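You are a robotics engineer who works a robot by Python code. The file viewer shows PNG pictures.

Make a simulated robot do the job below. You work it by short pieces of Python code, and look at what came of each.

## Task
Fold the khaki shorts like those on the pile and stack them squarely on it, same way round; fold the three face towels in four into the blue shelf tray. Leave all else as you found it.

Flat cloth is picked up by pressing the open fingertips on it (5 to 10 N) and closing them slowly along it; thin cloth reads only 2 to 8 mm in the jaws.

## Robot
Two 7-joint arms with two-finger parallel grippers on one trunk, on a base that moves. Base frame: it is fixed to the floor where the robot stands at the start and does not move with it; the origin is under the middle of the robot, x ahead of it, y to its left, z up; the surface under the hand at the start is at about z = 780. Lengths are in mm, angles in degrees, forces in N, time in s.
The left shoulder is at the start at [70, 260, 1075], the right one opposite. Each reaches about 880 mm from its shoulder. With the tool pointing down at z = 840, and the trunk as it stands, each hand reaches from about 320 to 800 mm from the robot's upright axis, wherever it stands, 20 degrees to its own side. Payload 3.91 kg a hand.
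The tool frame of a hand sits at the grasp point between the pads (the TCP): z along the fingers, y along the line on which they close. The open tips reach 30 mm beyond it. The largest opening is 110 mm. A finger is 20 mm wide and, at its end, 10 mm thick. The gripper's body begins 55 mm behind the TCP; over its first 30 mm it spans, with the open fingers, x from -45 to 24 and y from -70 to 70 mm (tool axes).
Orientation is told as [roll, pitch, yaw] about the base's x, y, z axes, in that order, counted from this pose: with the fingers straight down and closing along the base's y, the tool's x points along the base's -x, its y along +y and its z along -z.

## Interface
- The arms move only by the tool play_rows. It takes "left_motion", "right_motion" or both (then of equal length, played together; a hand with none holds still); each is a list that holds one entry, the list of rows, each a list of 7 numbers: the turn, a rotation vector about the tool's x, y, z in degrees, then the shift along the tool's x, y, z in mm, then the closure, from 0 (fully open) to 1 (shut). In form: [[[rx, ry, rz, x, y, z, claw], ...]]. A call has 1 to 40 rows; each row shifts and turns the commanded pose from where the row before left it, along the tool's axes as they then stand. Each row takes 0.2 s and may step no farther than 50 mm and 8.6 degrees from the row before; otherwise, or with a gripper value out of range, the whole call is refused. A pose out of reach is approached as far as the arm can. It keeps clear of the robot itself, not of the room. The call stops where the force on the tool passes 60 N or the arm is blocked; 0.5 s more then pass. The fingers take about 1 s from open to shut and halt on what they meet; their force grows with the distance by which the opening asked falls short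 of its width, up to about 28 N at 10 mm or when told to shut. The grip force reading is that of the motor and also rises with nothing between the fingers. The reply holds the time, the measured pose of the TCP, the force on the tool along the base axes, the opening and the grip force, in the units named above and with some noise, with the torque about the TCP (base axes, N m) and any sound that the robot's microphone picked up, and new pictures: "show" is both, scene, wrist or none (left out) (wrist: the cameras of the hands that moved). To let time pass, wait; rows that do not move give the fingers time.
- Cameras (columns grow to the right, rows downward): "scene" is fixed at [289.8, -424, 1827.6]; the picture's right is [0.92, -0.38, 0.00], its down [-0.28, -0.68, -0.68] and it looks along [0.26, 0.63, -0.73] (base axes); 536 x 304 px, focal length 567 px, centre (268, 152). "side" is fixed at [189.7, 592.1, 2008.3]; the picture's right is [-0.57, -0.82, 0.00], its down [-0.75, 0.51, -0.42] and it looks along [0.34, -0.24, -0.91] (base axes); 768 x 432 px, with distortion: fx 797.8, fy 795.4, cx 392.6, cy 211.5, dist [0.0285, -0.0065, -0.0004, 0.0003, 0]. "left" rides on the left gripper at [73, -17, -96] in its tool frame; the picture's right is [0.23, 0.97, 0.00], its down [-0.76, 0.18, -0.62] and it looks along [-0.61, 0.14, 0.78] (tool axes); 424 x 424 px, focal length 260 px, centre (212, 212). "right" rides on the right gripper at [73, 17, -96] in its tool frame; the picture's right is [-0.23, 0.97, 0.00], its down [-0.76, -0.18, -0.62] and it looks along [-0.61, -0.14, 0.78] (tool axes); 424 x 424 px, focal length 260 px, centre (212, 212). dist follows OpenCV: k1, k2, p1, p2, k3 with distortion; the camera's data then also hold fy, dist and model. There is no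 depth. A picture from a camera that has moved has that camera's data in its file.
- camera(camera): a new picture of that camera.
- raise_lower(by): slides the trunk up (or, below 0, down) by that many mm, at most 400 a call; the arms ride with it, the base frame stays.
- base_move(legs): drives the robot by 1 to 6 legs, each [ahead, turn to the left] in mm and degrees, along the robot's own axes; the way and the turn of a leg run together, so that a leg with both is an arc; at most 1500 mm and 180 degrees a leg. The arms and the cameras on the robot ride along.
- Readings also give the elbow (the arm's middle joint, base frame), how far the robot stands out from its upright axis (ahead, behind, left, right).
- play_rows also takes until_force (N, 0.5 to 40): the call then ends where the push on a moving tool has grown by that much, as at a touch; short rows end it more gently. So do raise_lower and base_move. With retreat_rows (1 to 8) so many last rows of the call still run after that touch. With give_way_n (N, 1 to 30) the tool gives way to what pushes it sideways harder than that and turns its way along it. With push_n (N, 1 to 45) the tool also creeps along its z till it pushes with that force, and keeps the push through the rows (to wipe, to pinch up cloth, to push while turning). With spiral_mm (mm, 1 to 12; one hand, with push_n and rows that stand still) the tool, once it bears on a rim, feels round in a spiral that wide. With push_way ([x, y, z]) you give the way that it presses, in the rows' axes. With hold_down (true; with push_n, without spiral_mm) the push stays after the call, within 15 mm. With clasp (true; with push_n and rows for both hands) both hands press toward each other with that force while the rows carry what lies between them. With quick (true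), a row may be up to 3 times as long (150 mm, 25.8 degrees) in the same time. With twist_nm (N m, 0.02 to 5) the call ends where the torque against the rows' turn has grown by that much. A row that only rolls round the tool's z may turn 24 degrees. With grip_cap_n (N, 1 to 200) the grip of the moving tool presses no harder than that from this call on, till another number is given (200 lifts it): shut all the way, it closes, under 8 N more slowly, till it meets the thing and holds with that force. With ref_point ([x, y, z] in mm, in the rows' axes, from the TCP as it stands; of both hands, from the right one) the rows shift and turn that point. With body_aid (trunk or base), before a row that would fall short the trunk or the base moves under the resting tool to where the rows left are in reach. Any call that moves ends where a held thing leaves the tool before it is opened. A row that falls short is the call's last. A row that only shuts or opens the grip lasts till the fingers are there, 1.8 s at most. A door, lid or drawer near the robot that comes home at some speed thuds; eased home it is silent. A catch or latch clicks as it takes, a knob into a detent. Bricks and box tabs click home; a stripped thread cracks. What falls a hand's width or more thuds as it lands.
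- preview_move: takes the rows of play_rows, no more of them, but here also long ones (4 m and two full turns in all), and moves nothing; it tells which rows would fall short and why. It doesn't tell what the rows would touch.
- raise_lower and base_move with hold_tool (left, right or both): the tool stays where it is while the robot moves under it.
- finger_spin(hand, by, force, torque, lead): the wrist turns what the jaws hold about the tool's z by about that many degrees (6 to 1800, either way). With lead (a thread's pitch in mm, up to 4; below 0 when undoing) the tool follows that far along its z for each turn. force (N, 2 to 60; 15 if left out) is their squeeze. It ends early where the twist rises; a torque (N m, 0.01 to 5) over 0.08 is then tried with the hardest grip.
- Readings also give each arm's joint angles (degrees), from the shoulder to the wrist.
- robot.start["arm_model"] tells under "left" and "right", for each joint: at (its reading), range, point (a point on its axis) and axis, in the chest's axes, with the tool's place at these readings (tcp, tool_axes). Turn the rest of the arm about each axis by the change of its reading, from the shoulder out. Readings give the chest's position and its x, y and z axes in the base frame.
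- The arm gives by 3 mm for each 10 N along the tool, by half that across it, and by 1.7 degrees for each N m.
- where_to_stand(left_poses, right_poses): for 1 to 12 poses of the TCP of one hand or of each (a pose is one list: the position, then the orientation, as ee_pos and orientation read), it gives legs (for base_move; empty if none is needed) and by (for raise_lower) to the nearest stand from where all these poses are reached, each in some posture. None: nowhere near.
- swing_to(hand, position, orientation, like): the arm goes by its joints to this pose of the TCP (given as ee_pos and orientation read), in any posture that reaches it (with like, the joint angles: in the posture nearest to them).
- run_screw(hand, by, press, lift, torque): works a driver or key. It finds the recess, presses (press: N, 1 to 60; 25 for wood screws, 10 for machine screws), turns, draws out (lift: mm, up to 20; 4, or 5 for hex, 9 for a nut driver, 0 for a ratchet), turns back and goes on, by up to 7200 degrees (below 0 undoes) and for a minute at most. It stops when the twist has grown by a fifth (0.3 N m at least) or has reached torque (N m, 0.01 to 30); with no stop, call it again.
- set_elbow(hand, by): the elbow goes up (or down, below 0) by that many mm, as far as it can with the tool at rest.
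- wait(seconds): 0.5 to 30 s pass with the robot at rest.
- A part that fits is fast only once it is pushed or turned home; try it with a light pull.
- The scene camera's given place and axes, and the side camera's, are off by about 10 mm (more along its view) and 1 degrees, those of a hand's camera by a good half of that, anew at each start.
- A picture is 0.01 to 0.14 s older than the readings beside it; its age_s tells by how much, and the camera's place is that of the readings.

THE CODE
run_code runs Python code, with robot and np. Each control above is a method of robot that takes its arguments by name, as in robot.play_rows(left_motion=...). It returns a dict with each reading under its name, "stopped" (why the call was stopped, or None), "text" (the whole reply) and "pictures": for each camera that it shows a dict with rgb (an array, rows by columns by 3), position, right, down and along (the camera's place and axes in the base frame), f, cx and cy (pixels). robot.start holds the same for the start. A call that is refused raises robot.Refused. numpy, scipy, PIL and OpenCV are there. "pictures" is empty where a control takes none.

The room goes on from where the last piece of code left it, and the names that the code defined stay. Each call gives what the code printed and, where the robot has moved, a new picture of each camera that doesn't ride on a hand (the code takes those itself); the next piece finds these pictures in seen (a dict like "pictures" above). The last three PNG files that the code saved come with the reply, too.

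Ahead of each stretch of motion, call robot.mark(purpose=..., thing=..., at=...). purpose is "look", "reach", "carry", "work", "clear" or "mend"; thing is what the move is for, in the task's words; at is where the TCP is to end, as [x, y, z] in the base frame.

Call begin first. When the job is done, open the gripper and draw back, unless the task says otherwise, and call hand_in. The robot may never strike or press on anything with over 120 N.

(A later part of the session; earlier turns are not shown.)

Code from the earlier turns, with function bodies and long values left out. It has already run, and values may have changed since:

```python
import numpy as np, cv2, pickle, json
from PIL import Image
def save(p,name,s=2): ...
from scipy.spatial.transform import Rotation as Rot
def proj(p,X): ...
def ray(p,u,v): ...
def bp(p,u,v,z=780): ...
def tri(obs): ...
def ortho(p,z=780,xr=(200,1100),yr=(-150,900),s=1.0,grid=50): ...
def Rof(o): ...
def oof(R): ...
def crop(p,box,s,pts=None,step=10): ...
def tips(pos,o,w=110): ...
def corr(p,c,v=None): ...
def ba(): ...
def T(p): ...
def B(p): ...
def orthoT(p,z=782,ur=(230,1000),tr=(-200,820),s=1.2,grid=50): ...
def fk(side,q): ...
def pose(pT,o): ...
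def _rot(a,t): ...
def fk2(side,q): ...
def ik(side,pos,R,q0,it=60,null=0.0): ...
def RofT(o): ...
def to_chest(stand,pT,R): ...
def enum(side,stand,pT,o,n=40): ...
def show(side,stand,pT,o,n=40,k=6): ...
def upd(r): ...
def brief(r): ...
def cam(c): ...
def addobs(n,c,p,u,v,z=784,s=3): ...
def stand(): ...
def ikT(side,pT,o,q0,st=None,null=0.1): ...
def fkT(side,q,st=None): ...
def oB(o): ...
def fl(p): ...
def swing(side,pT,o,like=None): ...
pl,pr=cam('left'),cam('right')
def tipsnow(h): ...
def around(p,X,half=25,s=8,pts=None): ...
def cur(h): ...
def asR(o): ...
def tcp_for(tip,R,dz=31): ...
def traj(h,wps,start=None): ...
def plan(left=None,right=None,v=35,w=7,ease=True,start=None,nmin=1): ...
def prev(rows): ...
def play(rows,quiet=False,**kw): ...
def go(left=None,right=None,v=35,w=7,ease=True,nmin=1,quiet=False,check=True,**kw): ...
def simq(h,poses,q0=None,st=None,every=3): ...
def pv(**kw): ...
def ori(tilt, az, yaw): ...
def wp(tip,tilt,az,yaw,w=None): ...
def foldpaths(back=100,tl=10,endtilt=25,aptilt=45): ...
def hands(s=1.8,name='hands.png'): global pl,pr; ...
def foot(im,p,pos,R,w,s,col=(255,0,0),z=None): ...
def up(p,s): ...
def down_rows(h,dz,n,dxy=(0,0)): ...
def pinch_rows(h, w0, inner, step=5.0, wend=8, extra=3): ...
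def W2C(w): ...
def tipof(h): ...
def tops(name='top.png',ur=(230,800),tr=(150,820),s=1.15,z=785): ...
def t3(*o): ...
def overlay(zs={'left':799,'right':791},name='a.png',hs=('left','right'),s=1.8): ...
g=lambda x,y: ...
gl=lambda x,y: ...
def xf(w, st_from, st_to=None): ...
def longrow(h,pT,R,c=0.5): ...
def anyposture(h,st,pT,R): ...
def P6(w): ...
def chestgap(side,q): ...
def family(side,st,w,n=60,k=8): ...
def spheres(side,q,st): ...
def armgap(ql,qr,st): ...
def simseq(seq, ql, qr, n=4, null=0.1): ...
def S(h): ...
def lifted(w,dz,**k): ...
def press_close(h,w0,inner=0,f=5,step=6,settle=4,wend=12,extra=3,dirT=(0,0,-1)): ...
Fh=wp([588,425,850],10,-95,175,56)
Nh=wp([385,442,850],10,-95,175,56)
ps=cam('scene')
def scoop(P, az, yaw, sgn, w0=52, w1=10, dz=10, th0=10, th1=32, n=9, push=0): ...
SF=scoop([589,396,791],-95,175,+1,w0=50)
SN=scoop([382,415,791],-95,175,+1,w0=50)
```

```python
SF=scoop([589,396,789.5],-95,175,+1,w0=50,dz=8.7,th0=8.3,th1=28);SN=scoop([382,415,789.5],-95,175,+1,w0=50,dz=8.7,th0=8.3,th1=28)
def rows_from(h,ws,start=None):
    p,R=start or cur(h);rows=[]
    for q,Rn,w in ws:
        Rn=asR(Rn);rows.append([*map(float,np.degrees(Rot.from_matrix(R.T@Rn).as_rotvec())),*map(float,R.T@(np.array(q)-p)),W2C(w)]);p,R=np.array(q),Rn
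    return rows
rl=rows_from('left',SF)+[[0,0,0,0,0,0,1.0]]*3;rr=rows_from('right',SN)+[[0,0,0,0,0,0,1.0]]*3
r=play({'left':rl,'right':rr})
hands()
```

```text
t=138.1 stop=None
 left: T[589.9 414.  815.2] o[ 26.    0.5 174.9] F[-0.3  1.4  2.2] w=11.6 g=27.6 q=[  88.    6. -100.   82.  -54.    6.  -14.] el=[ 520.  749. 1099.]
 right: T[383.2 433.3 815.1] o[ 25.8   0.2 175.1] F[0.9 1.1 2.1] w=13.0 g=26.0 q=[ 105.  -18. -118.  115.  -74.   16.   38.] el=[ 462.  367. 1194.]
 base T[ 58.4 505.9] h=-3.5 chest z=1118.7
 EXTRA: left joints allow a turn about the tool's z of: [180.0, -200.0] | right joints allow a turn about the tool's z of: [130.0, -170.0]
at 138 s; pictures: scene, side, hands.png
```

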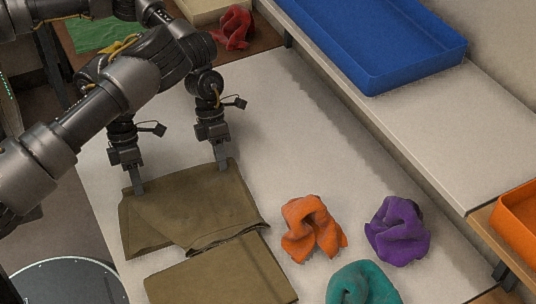

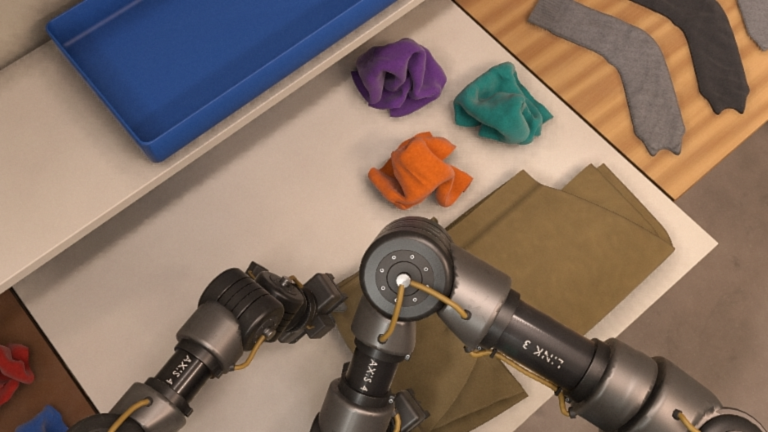

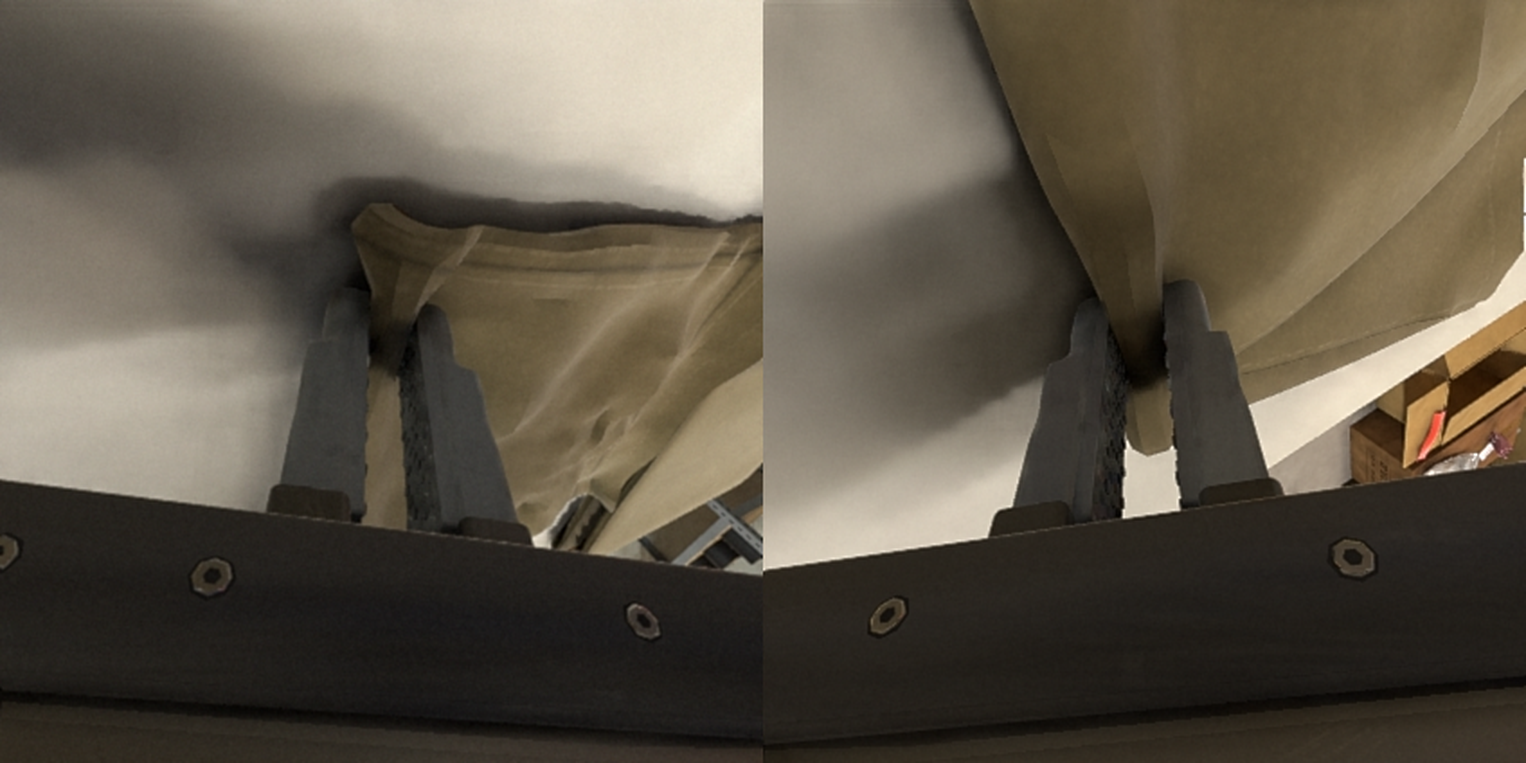

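```python
tl,tr_=tipof('left'),tipof('right');SP=np.linalg.norm(tl-tr_);print(tl,tr_,SP)
def pair(c,d,z,tilt,sp=None,yawoff=270):
    sp=sp or SP;n=np.array([-np.sin(np.radians(d)),np.cos(np.radians(d))])
    return wp([*(np.array(c)+n*sp/2),z],tilt,d,d+yawoff),wp([*(np.array(c)-n*sp/2),z],tilt,d,d+yawoff)
c0=(tl+tr_)[:2]/2
seq=[pair(c0+[0,-12],-95,850,24),pair(c0+[10,-25],-95,960,18),pair(c0+[25,-10],-92,1070,12),pair([525,420],-60,1098,14),pair([545,435],-22,1100,18),pair([560,440],16.5,1100,22)]
LL=[s[0] for s in seq];RR=[s[1] for s in seq]
print(pv(left=LL,right=RR))
rows,poses=plan(left=LL,right=RR);simq('left',poses,every=4);simq('right',poses,every=4)
```

```text
[588.9 400.4 787.3] [382.1 419.8 787.2] 207.69911191016362
every row is in reach
   l 0 [590. 414. 815.] [  88.    6. -100.   83.  -54.    5.  -14.] err0 el [ 523.  750. 1099.] w [596. 497. 986.]
   l 4 [592. 394. 920.] [100.   1. -96.  80. -64.  15.  -8.] err0 el [ 516.  715. 1179.] w [ 598.  464. 1097.]
   l 8 [ 610.  393. 1067.] [ 120.   -8. -103.   62.  -73.   38.  -13.] err0 el [ 463.  657. 1296.] w [ 613.  440. 1251.]
   l 12 [ 613.  445. 1122.] [ 127.   -2. -104.   69.  -74.   40.    7.] err0 el [ 446.  700. 1341.] w [ 601.  486. 1307.]
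   l 16 [ 603.  506. 1129.] [ 130.    9. -102.   87.  -73.   30.   41.] err0 el [ 439.  772. 1358.] w [ 567.  542. 1312.]
   l 20 [ 571.  535. 1129.] [ 135.   12. -103.  101.  -73.   25.   77.] err0 el [ 417.  793. 1381.] w [ 514.  554. 1310.]
   l 24 [ 532.  536. 1129.] [ 142.    6. -105.  108.  -74.   27.  112.] err0 el [ 385.  756. 1412.] w [ 464.  525. 1306.]
   l 26 [ 519.  536. 1129.] [ 144.    4. -107.  109.  -73.   29.  121.] err0 el [ 372.  743. 1422.] w [ 451.  516. 1305.]
   r 0 [383. 433. 815.] [ 105.  -19. -119.  115.  -74.   16.   39.] err0 el [ 462.  369. 1196.] w [390. 516. 986.]
   r 4 [385. 412. 920.] [ 121.   -9. -109.  126.  -70.   26.   39.] err0 el [ 440.  310. 1299.] w [ 391.  482. 1097.]
   r 8 [ 401.  408. 1067.] [ 140.    3. -102.  122.  -69.   44.   25.] err0 el [ 361.  236. 1405.] w [ 404.  455. 1251.]
   r 12 [ 419.  393. 1122.] [ 149.    7. -106.  119.  -69.   47.   -3.] err0 el [ 315.  215. 1439.] w [ 407.  434. 1307.]
   r 16 [ 451.  360. 1129.] [ 150.   11. -110.  121.  -69.   39.  -34.] err0 el [ 304.  184. 1441.] w [ 415.  396. 1312.]
   r 20 [ 504.  342. 1129.] [ 148.   16. -113.  118.  -67.   30.  -67.] err0 el [ 315.  151. 1427.] w [ 447.  360. 1310.]
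   r 24 [ 561.  337. 1129.] [ 142.   21. -114.  111.  -63.   23. -102.] err0 el [ 336.  117. 1399.] w [ 493.  326. 1306.]
   r 26 [ 578.  337. 1129.] [ 140.   22. -114.  108.  -62.   23. -112.] err0 el [ 345.  109. 1388.] w [ 510.  317. 1305.]
at 138 s; pictures: scene, side
```

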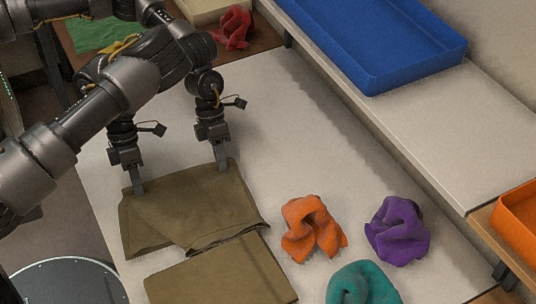

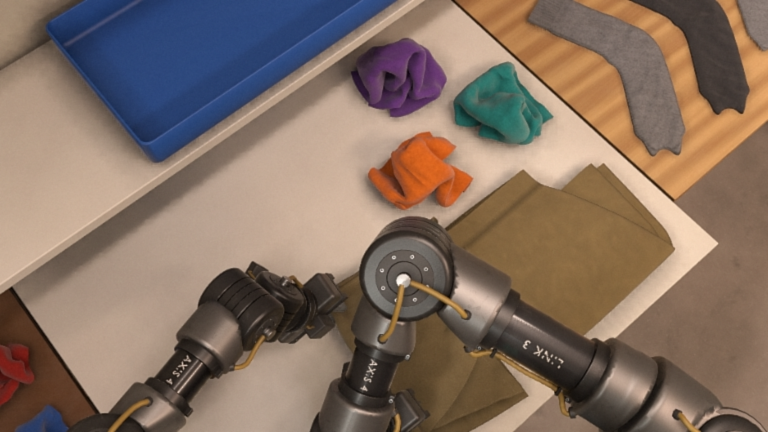

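```python
seq=[pair(c0+[0,-12],-95,850,24),pair(c0+[-3,-25],-95,960,18),pair(c0+[-3,-12],-92,1070,12),pair([500,420],-60,1098,14),pair([530,435],-22,1100,18),pair([555,440],16.5,1100,22)]
LL=[s[0] for s in seq];RR=[s[1] for s in seq]
print(pv(left=LL,right=RR))
robot.mark(purpose='carry',thing='folded khaki shorts to the pile',at=fl(B([325,-50,850])))
r=go(left=LL,right=RR,v=25,w=6)
hands()
```

```text
every row is in reach
t=145.0 stop=None
 left: T[ 515.5  534.2 1128.1] o[ 21.7   0.3 -73.6] F[-0.5 -0.2 -1.9] w=7.3 g=17.3 q=[ 146.    3. -109.  110.  -70.   30.  122.] el=[ 363.  738. 1428.]
 right: T[ 574.5  336.2 1127. ] o[ 21.9   0.  -73.5] F[-0.4  0.5 -0.6] w=7.5 g=11.5 q=[ 141.   22. -116.  109.  -61.   23. -111.] el=[ 340.  109. 1392.]
 base T[ 58.4 505.9] h=-3.5 chest z=1119.5
 EXTRA: left joints allow a turn about the tool's z of: [300.0, -50.0] | right joints allow a turn about the tool's z of: [280.0, -60.0]
at 145 s; pictures: scene, side, hands.png
```

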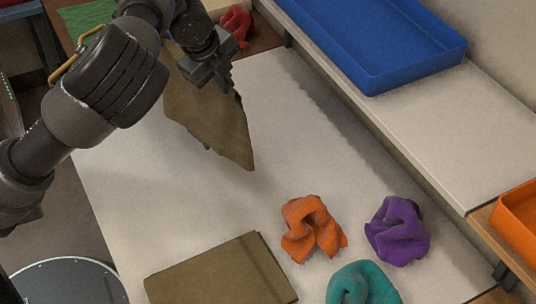

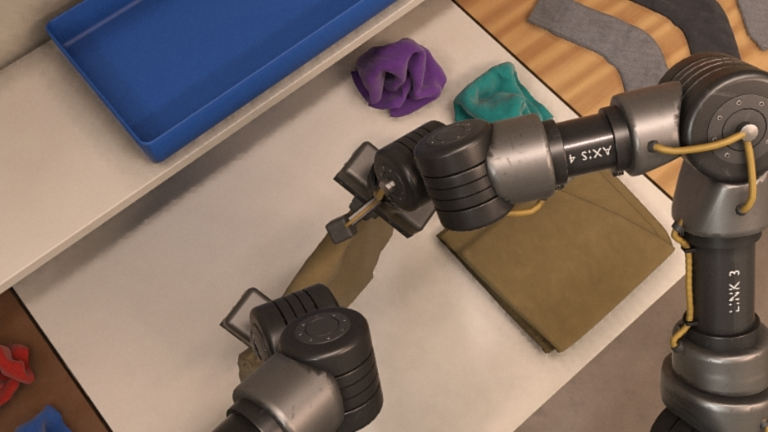

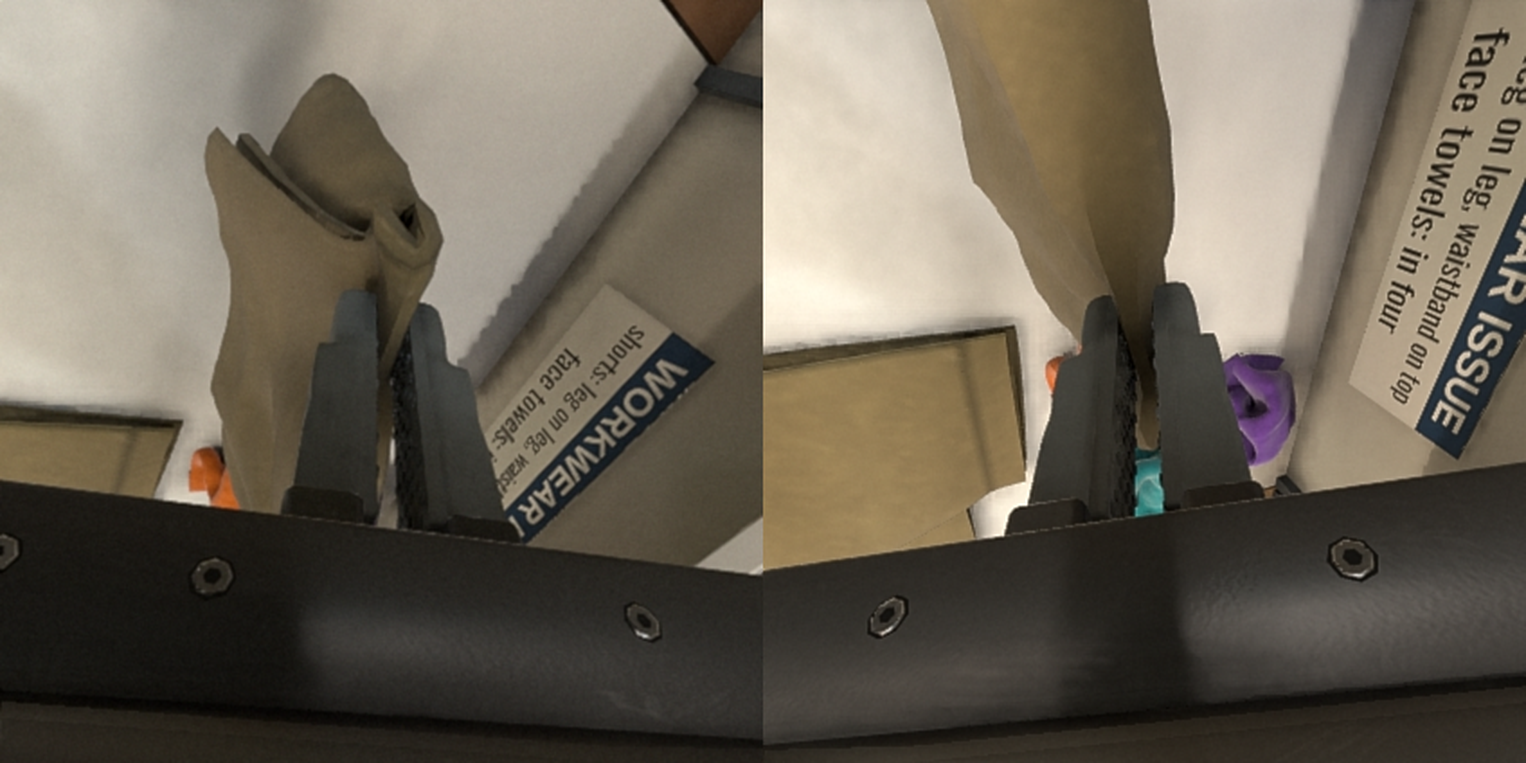

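```python
r=brief(robot.base_move(legs=[[0,-77],[250,0],[0,60]]))
print(tipof('left'),tipof('right'))
hands();tops(ur=(230,800),tr=(-200,470),z=803)
```

```text
t=156.0 stop=None
 left: T[ 533.2  133.3 1127.7] o[ 21.7   0.4 -92.5] F[-0.5  0.2 -1.4] w=7.2 g=16.7 q=[ 146.    3. -109.  110.  -70.   30.  122.] el=[ 455.  377. 1427.]
 right: T[ 524.2  -72.7 1126.5] o[ 21.8   0.1 -92.1] F[-0.1  0.3 -0.8] w=7.3 g=10.2 q=[ 141.   23. -116.  109.  -61.   23. -112.] el=[ 228. -211. 1391.]
 base T[ 88.7 257.4] h=-22.2 chest z=1119.5
[ 544.7  133.  1098.9] [ 535.7  -73.1 1097.7]
at 157 s; pictures: scene, side, hands.png, top.png
```

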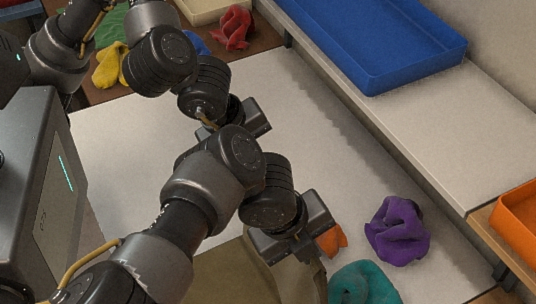

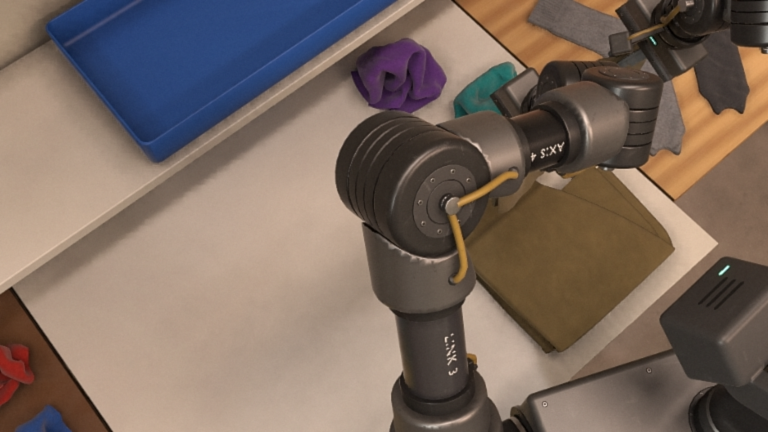

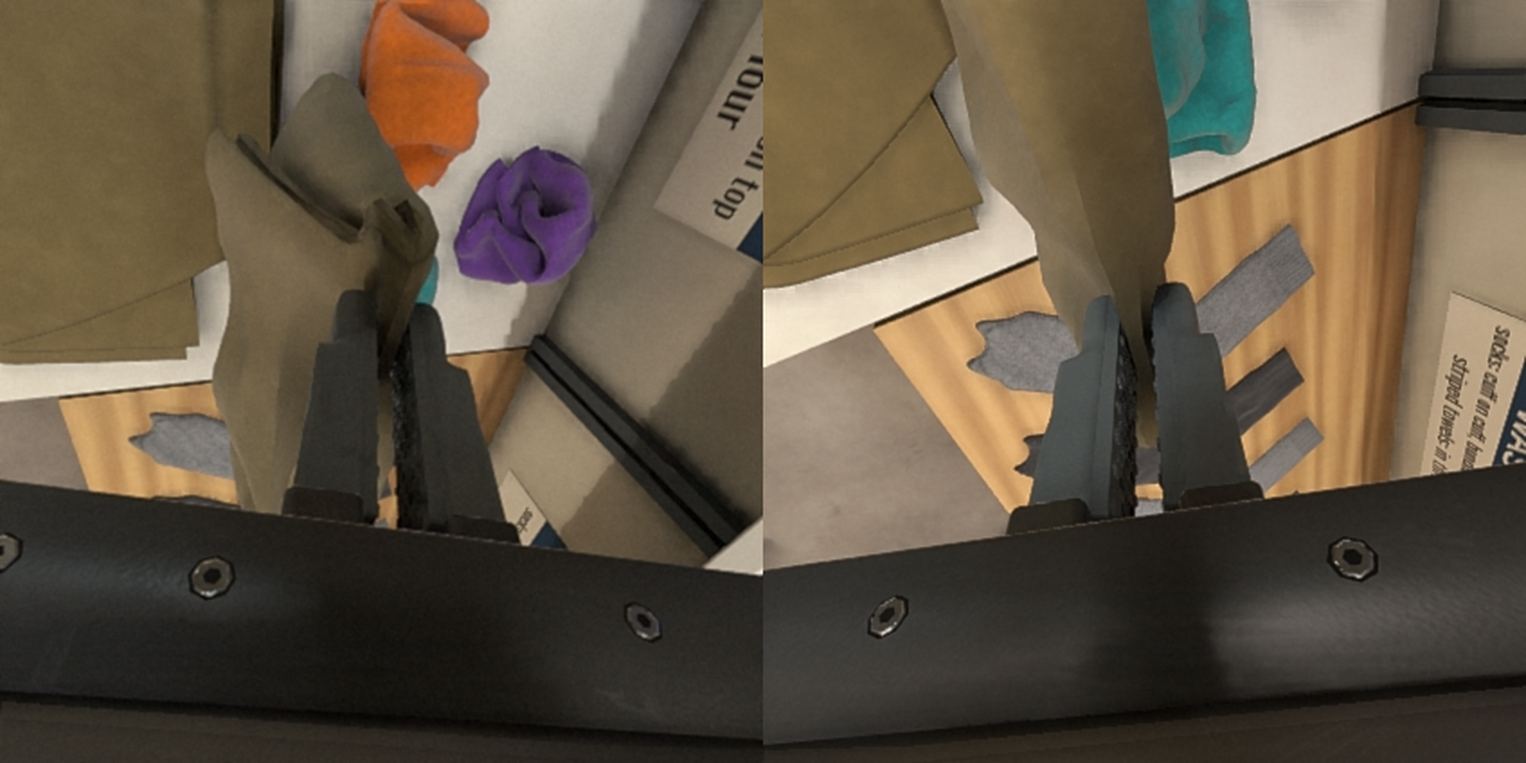

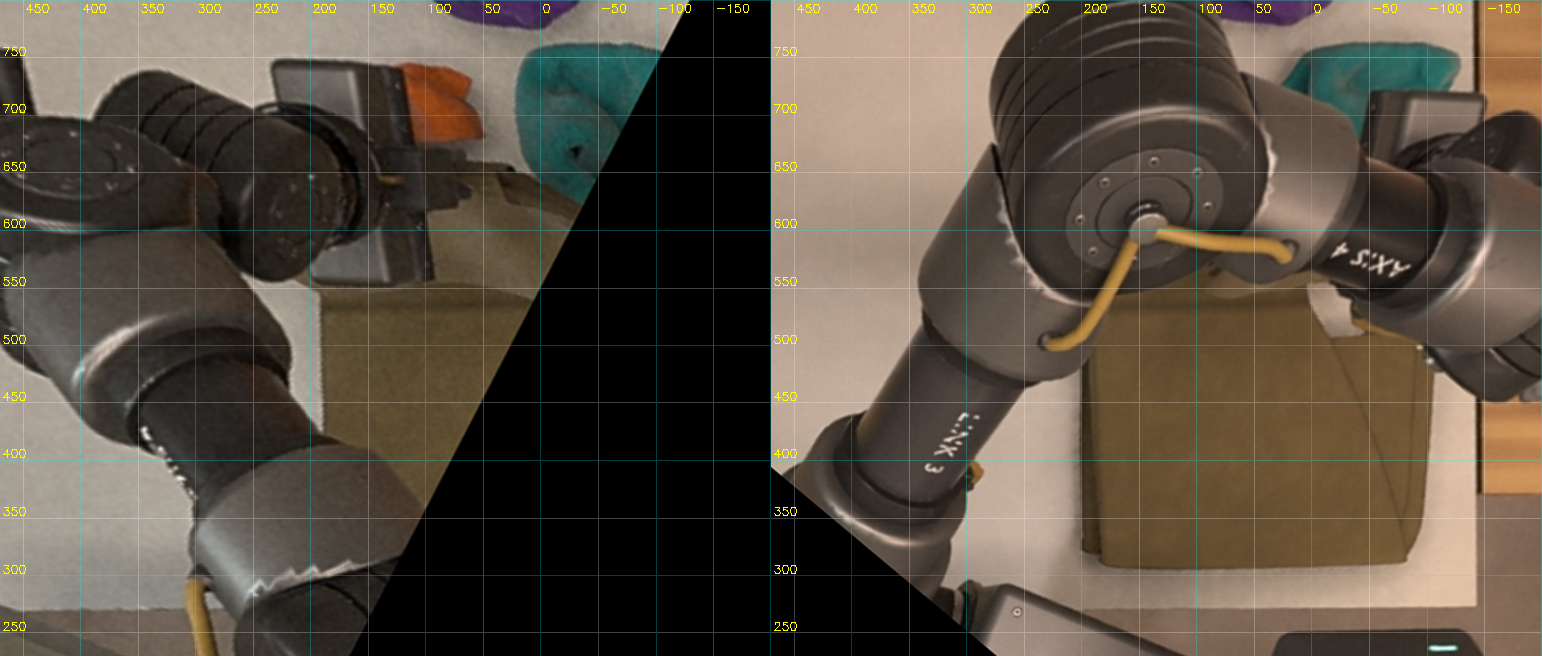

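```python
print('waist end ray',[T(bp(pl,*gl(330,75),z)) for z in(850,870,890)],'hem',[T(bp(pl,*gl(218,128),z)) for z in(900,930)])
r=brief(robot.base_move(legs=[[-100,0]],hold_tool='both'))
SP=207;TC=52
seq=[pair([580,TC],0,1075,22),pair([560,TC],0,1032,24),pair([478,TC],0,950,28),pair([398,TC],0,872,32),pair([342,TC],0,822,35)]
LL=[s[0] for s in seq];RR=[s[1] for s in seq]
print(pv(left=LL,right=RR))
rows,poses=plan(left=LL,right=RR);simq('left',poses,every=4);simq('right',poses,every=4)
```

```text
waist end ray [array([600.5, 161.7, 850. ]), array([594.1, 164.5, 870. ]), array([587.6, 167.2, 890. ])] hem [array([521.2, 134.4, 900. ]), array([517.6, 141.8, 930. ])]
t=160.6 stop=None
 left: T[ 535.   132.4 1126.8] o[ 21.7   0.4 -92.6] F[-0.3  0.4 -1.7] w=7.2 g=16.4 q=[ 140.   -2. -119.   88.  -69.   30.  104.] el=[ 381.  375. 1399.]
 right: T[ 525.7  -72.7 1125.8] o[ 21.8   0.1 -92.1] F[-0.1  0.1 -1.1] w=7.3 g=9.7 q=[ 134.   15. -122.   84.  -60.   28. -128.] el=[ 192. -146. 1369.]
 base T[ -2.9 292.5] h=-22.7 chest z=1119.6
left hand would fall short: row 12, 13, 14 (row 12: the arm would meet the robot's body; short by 22.0 mm and 1.0 degrees; the last pose is in reach with the trunk moved by 200.0 mm)
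   l 0 [ 535.  132. 1127.] [ 140.   -1. -119.   88.  -70.   30.  104.] err0 el [ 383.  374. 1399.] w [ 465.  134. 1303.]
   l 4 [ 546.  156. 1058.] [ 134.    2. -119.   99.  -68.   18.  113.] err0 el [ 420.  385. 1370.] w [ 468.  155. 1231.]
   l 8 [450. 156. 964.] [ 128.   -7. -116.  118.  -70.    3.  142.] err0 el [ 412.  321. 1338.] w [ 358.  155. 1130.]
   l 12 [352. 156. 872.] [ 113.  -23. -113.  125.  -84.   -7.  168.] err7 el [ 385.  223. 1241.] w [ 254.  157. 1033.]
   l 13 [333. 156. 855.] [ 111.  -23. -113.  126.  -84.   -8.  169.] err26 el [ 389.  221. 1228.] w [ 251.  162. 1023.]
   l 14 [324. 156. 847.] [ 110.  -23. -113.  126.  -84.   -9.  170.] err34 el [ 391.  221. 1221.] w [ 250.  164. 1018.]
   r 0 [ 526.  -73. 1126.] [ 134.   15. -121.   83.  -60.   28. -128.] err0 el [ 193. -146. 1366.] w [ 455.  -70. 1302.]
   r 4 [ 546.  -52. 1058.] [ 126.   14. -118.   87.  -57.   16. -126.] err0 el [ 223. -158. 1325.] w [ 468.  -52. 1231.]
   r 8 [450. -52. 964.] [ 119.   27. -115.  118.  -56.   -9. -113.] err0 el [ 193. -230. 1277.] w [ 358.  -52. 1130.]
   r 12 [352. -52. 872.] [ 107.   33. -119.  139.  -59.  -38. -104.] err0 el [ 188. -268. 1201.] w [ 247.  -52. 1030.]
   r 14 [324. -52. 847.] [ 102.   34. -120.  143.  -61.  -47. -102.] err0 el [ 189. -274. 1171.] w [ 215.  -52. 1003.]
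at 161 s; pictures: scene, side
```

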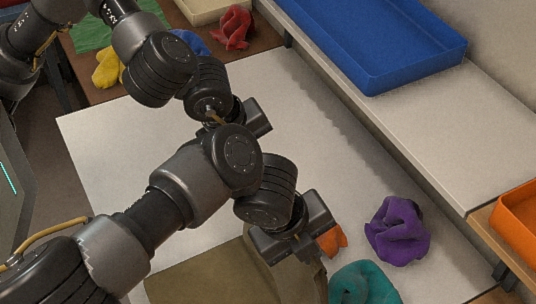

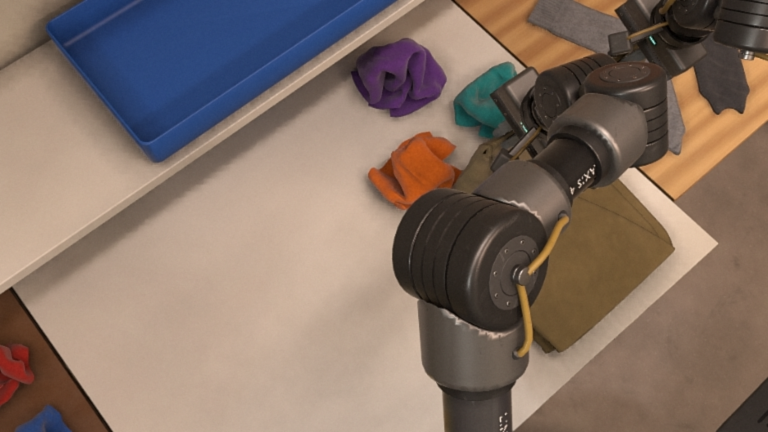

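```python
def laypath(et,ue=342):
    seq=[pair([552,TC],0,1075,22),pair([535,TC],0,1040,22),pair([468,TC],0,968,22),pair([392,TC],0,880,(22+et)/2),pair([ue,TC],0,822,et)]
    return [s[0] for s in seq],[s[1] for s in seq]
for et in(28,22,15,8):
    LL,RR=laypath(et);print(et,pv(left=LL,right=RR))
```

```text
28 left hand would fall short: row 12 (row 12: the arm would meet the robot's body; short by 12.0 mm and 0.0 degrees; the last pose is in reach with the trunk moved by -50.0 mm)
22 every row is in reach
15 every row is in reach
8 every row is in reach
at 162 s; pictures: scene, side
```

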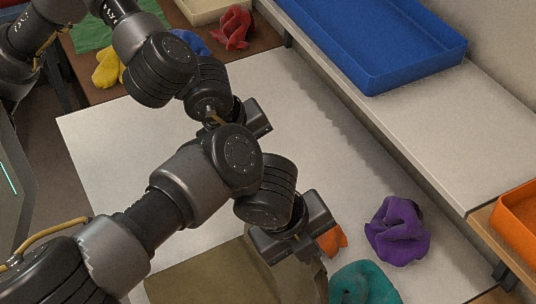

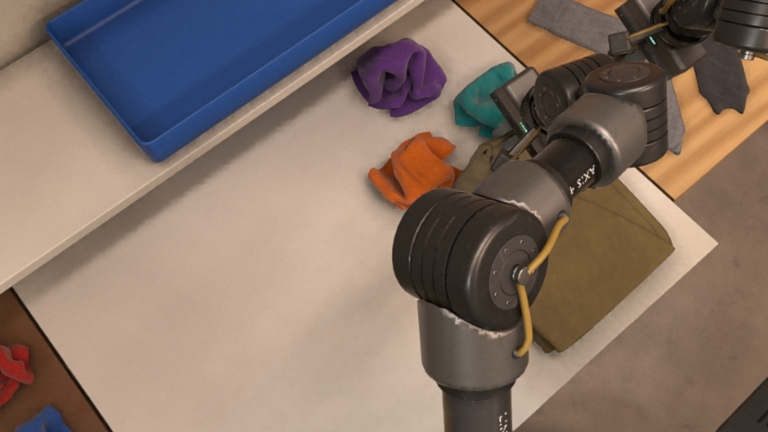

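```python
LL,RR=laypath(22)
mid=pair([440,TC],0,936,22)
r=go(left=LL[:3]+[mid[0]],right=RR[:3]+[mid[1]],v=22)
hands()
```

```text
t=164.7 stop=None
 left: T[427.4 155.5 964.7] o[ 22.2   0.1 -89.8] F[-0.3  0.4 -0.6] w=7.2 g=16.8 q=[ 129.   -6. -114.  118.  -66.    9.  141.] el=[ 414.  332. 1342.]
 right: T[428.  -51.2 965.1] o[ 22.    0.1 -90.1] F[-0.2  0.1 -0.2] w=7.3 g=9.9 q=[ 125.   25. -122.  119.  -53.   -0. -111.] el=[ 188. -214. 1307.]
 base T[ -2.8 292.4] h=-22.7 chest z=1118.8
 EXTRA: left joints allow a turn about the tool's z of: [310.0, -30.0] | right joints allow a turn about the tool's z of: [280.0, -60.0]
at 165 s; pictures: scene, side, hands.png
```

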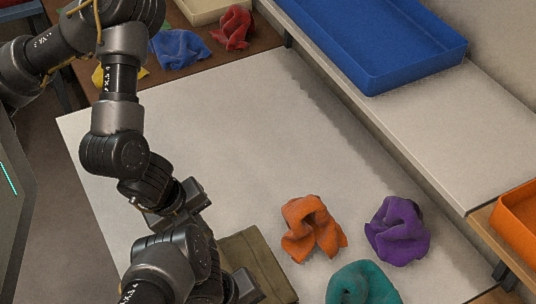

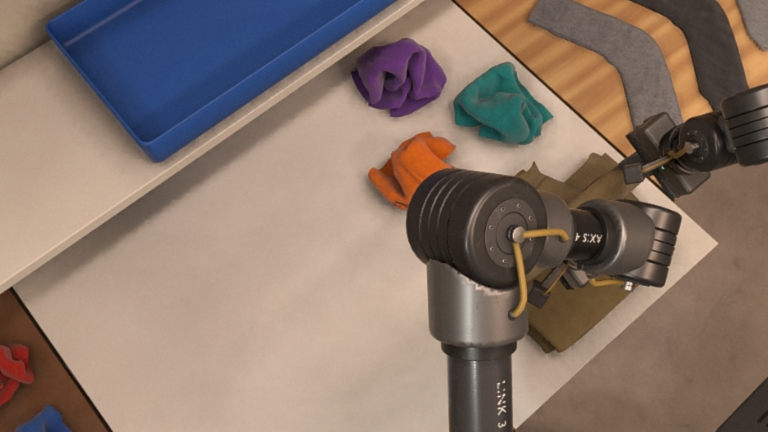

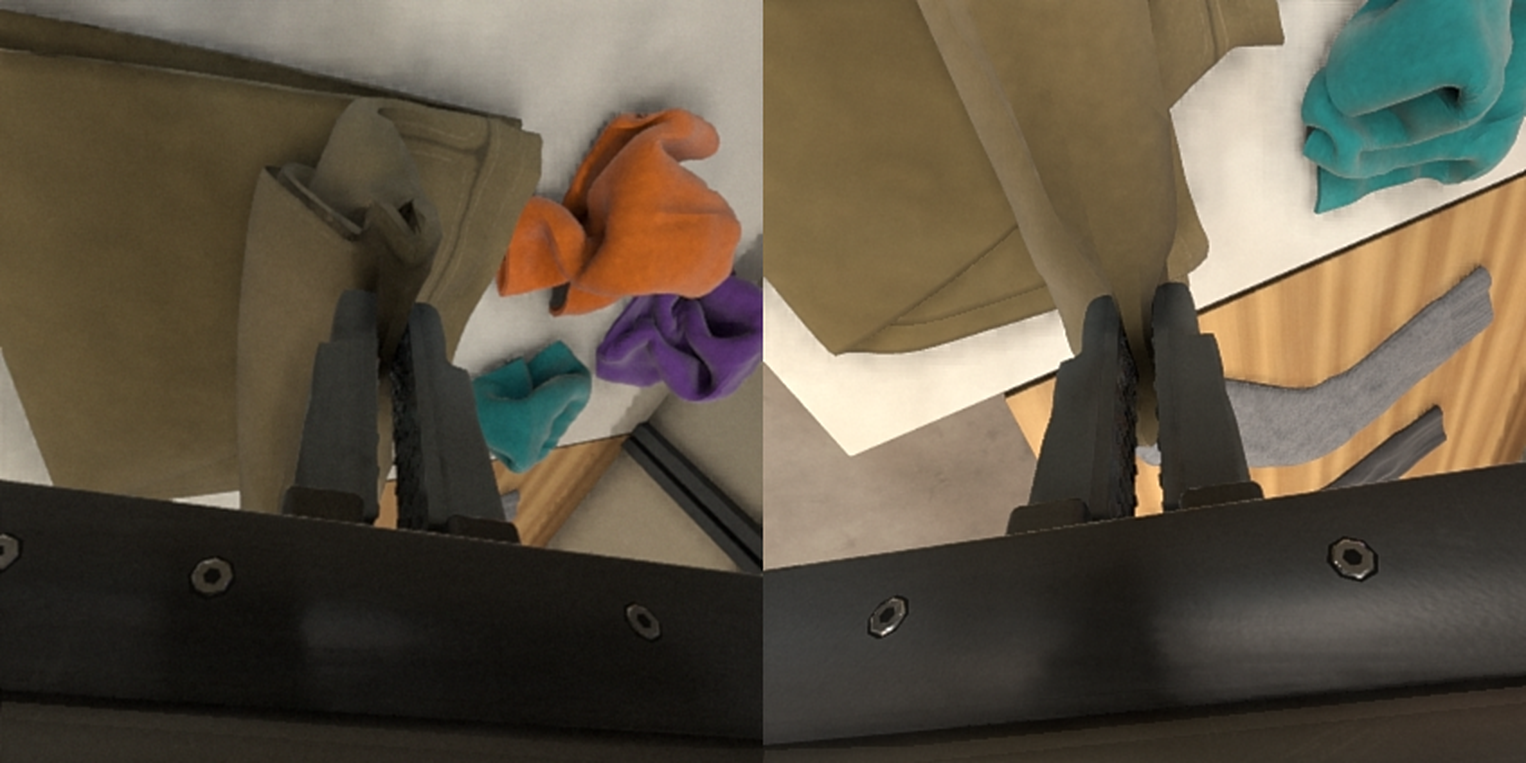

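```python
print('waist L',T(bp(pl,*gl(541,133),815)),'pile corner',T(bp(pl,*gl(521,120),790)),'waist R',T(bp(pr,*g(1284,44),815)))
r=go(left=LL[3:],right=RR[3:],v=20)
hands()
Image.fromarray(np.hstack([orthoT(pl,812,(260,640),(-60,280),2.1),orthoT(pr,812,(260,640),(-200,140),2.1)])).save('a.png')
```

```text
waist L [576.8 195.8 815. ] pile corner [580.5 196.6 790. ] waist R [578.9  -8.  815. ]
t=167.4 stop=None
 left: T[330.1 155.4 851.5] o[ 21.7  -0.3 -90.4] F[-0.9 -0.3  0.9] w=7.2 g=16.8 q=[ 114.  -21. -115.  124.  -71.   -5.  164.] el=[ 393.  236. 1249.]
 right: T[329.4 -51.8 851.3] o[ 22.1   0.2 -90. ] F[-0.3  0.8  1.6] w=7.4 g=10.6 q=[ 110.   30. -125.  137.  -55.  -26. -104.] el=[ 198. -253. 1221.]
 base T[ -2.9 292.4] h=-22.7 chest z=1120.2
 EXTRA: left joints allow a turn about the tool's z of: [60.0, -10.0] | right joints allow a turn about the tool's z of: [270.0, -60.0]
at 168 s; pictures: scene, side, hands.png, a.png
```

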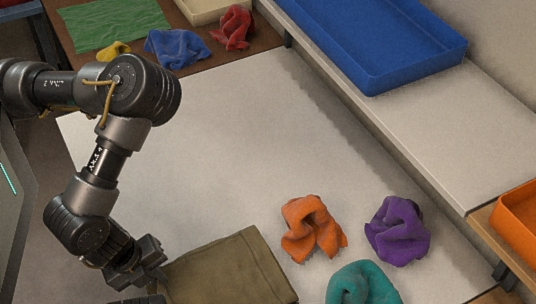

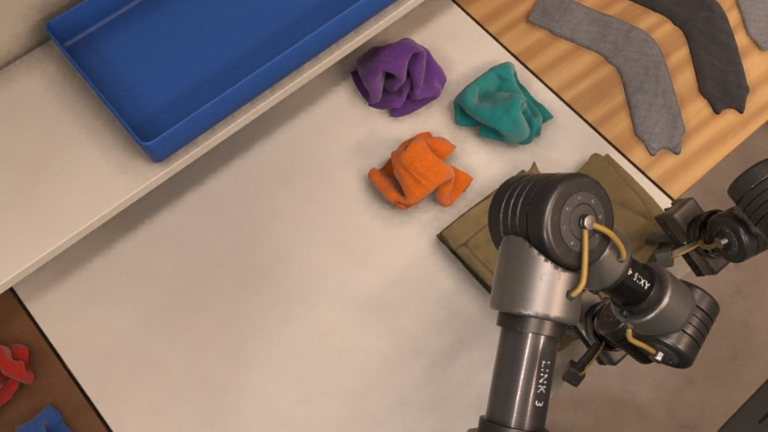

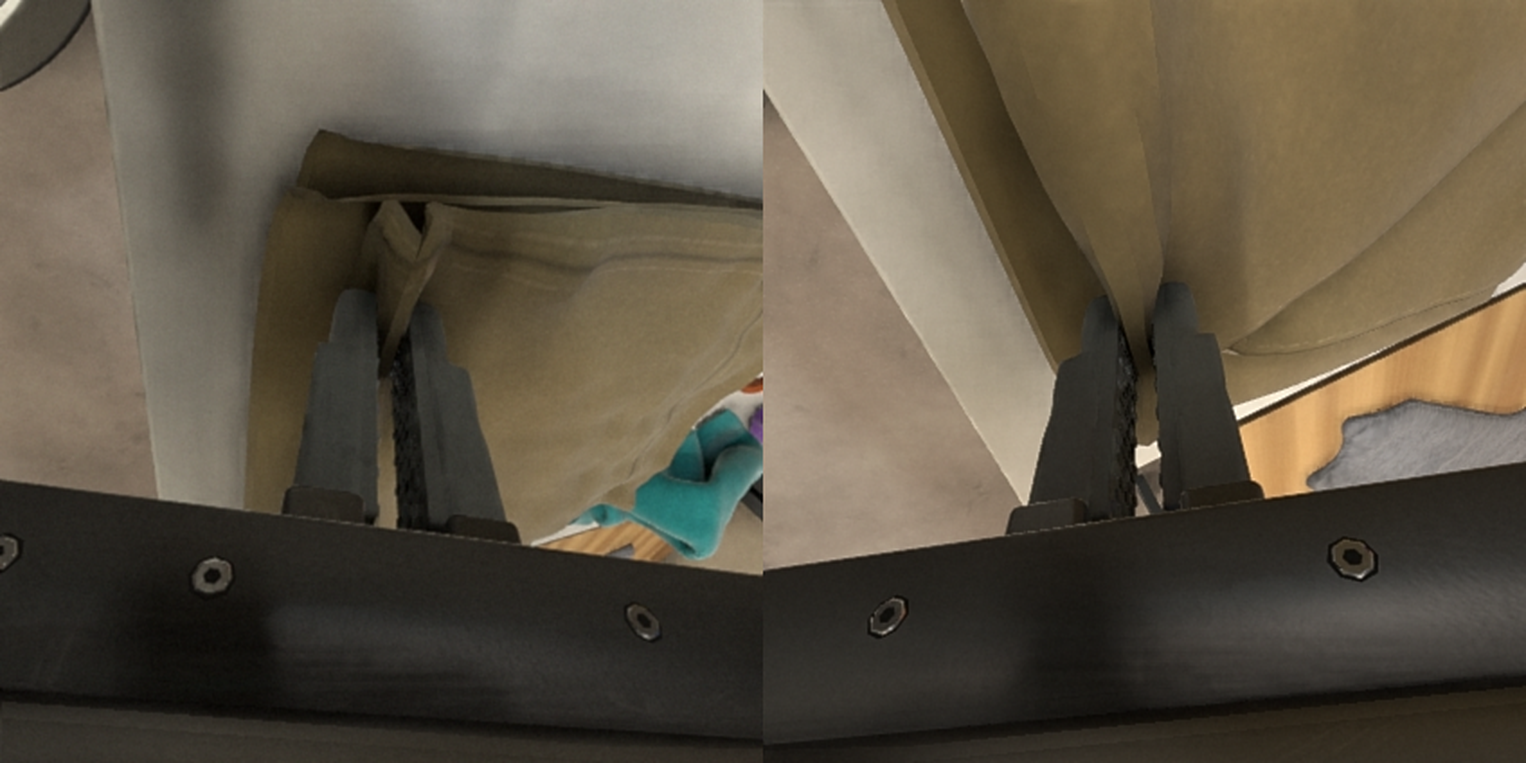

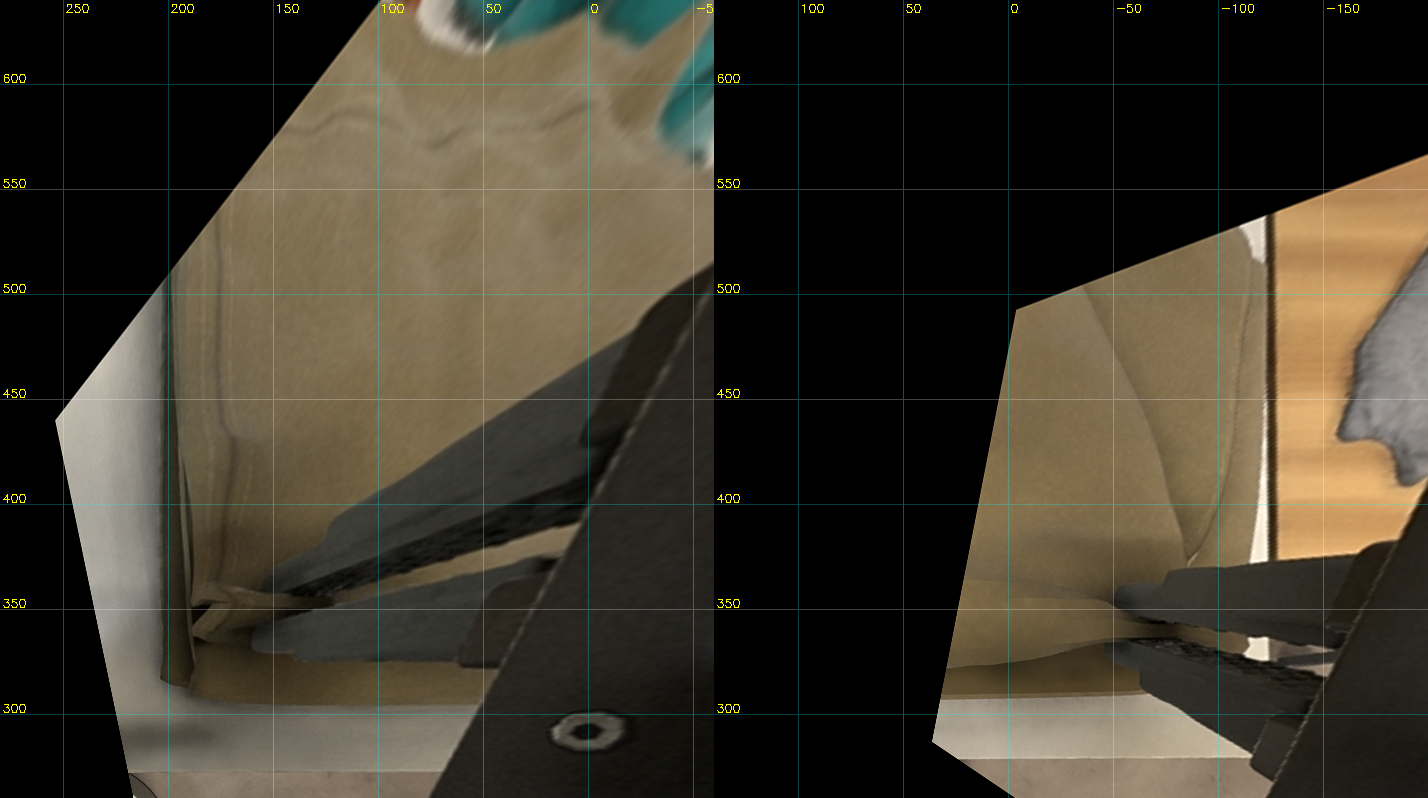

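```python
robot.mark(purpose='clear',thing='folded khaki shorts',at=fl(B([380,-60,950])))
def relp(u,z,tilt,w):
    a,b=pair([u,TC],0,z,tilt);return (a[0],a[1],w),(b[0],b[1],w)
seq=[relp(336,822,20,7),relp(329,822,15,24),relp(312,823,8,32),relp(304,830,5,36),relp(320,880,5,45),relp(360,930,5,50)]
seq[0]=tuple((a[0],a[1],None) for a in seq[0])
LL=[s[0] for s in seq];RR=[s[1] for s in seq]
print(pv(left=LL,right=RR))
r=go(left=LL,right=RR,v=14)
hands();tops(ur=(230,800),tr=(-200,470),z=815)
```

```text
every row is in reach
t=170.6 stop=None
 left: T[357.6 155.7 960.7] o[  5.1   0.3 -89.9] F[-0.3  0.9 -0.3] w=48.6 g=0.0 q=[ 122.   -1. -104.  119.  -66.   18.  143.] el=[ 446.  348. 1314.]
 right: T[358.  -51.4 960.4] o[  4.9  -0.3 -89.9] F[ 0.2  0.1 -0.2] w=49.4 g=0.1 q=[ 125.   26. -119.  122.  -61.   16. -109.] el=[ 184. -216. 1312.]
 base T[ -2.8 292.4] h=-22.7 chest z=1119.9
 EXTRA: left joints allow a turn about the tool's z of: [320.0, -30.0] | right joints allow a turn about the tool's z of: [280.0, -60.0]
at 171 s; pictures: scene, side, hands.png, top.png
```

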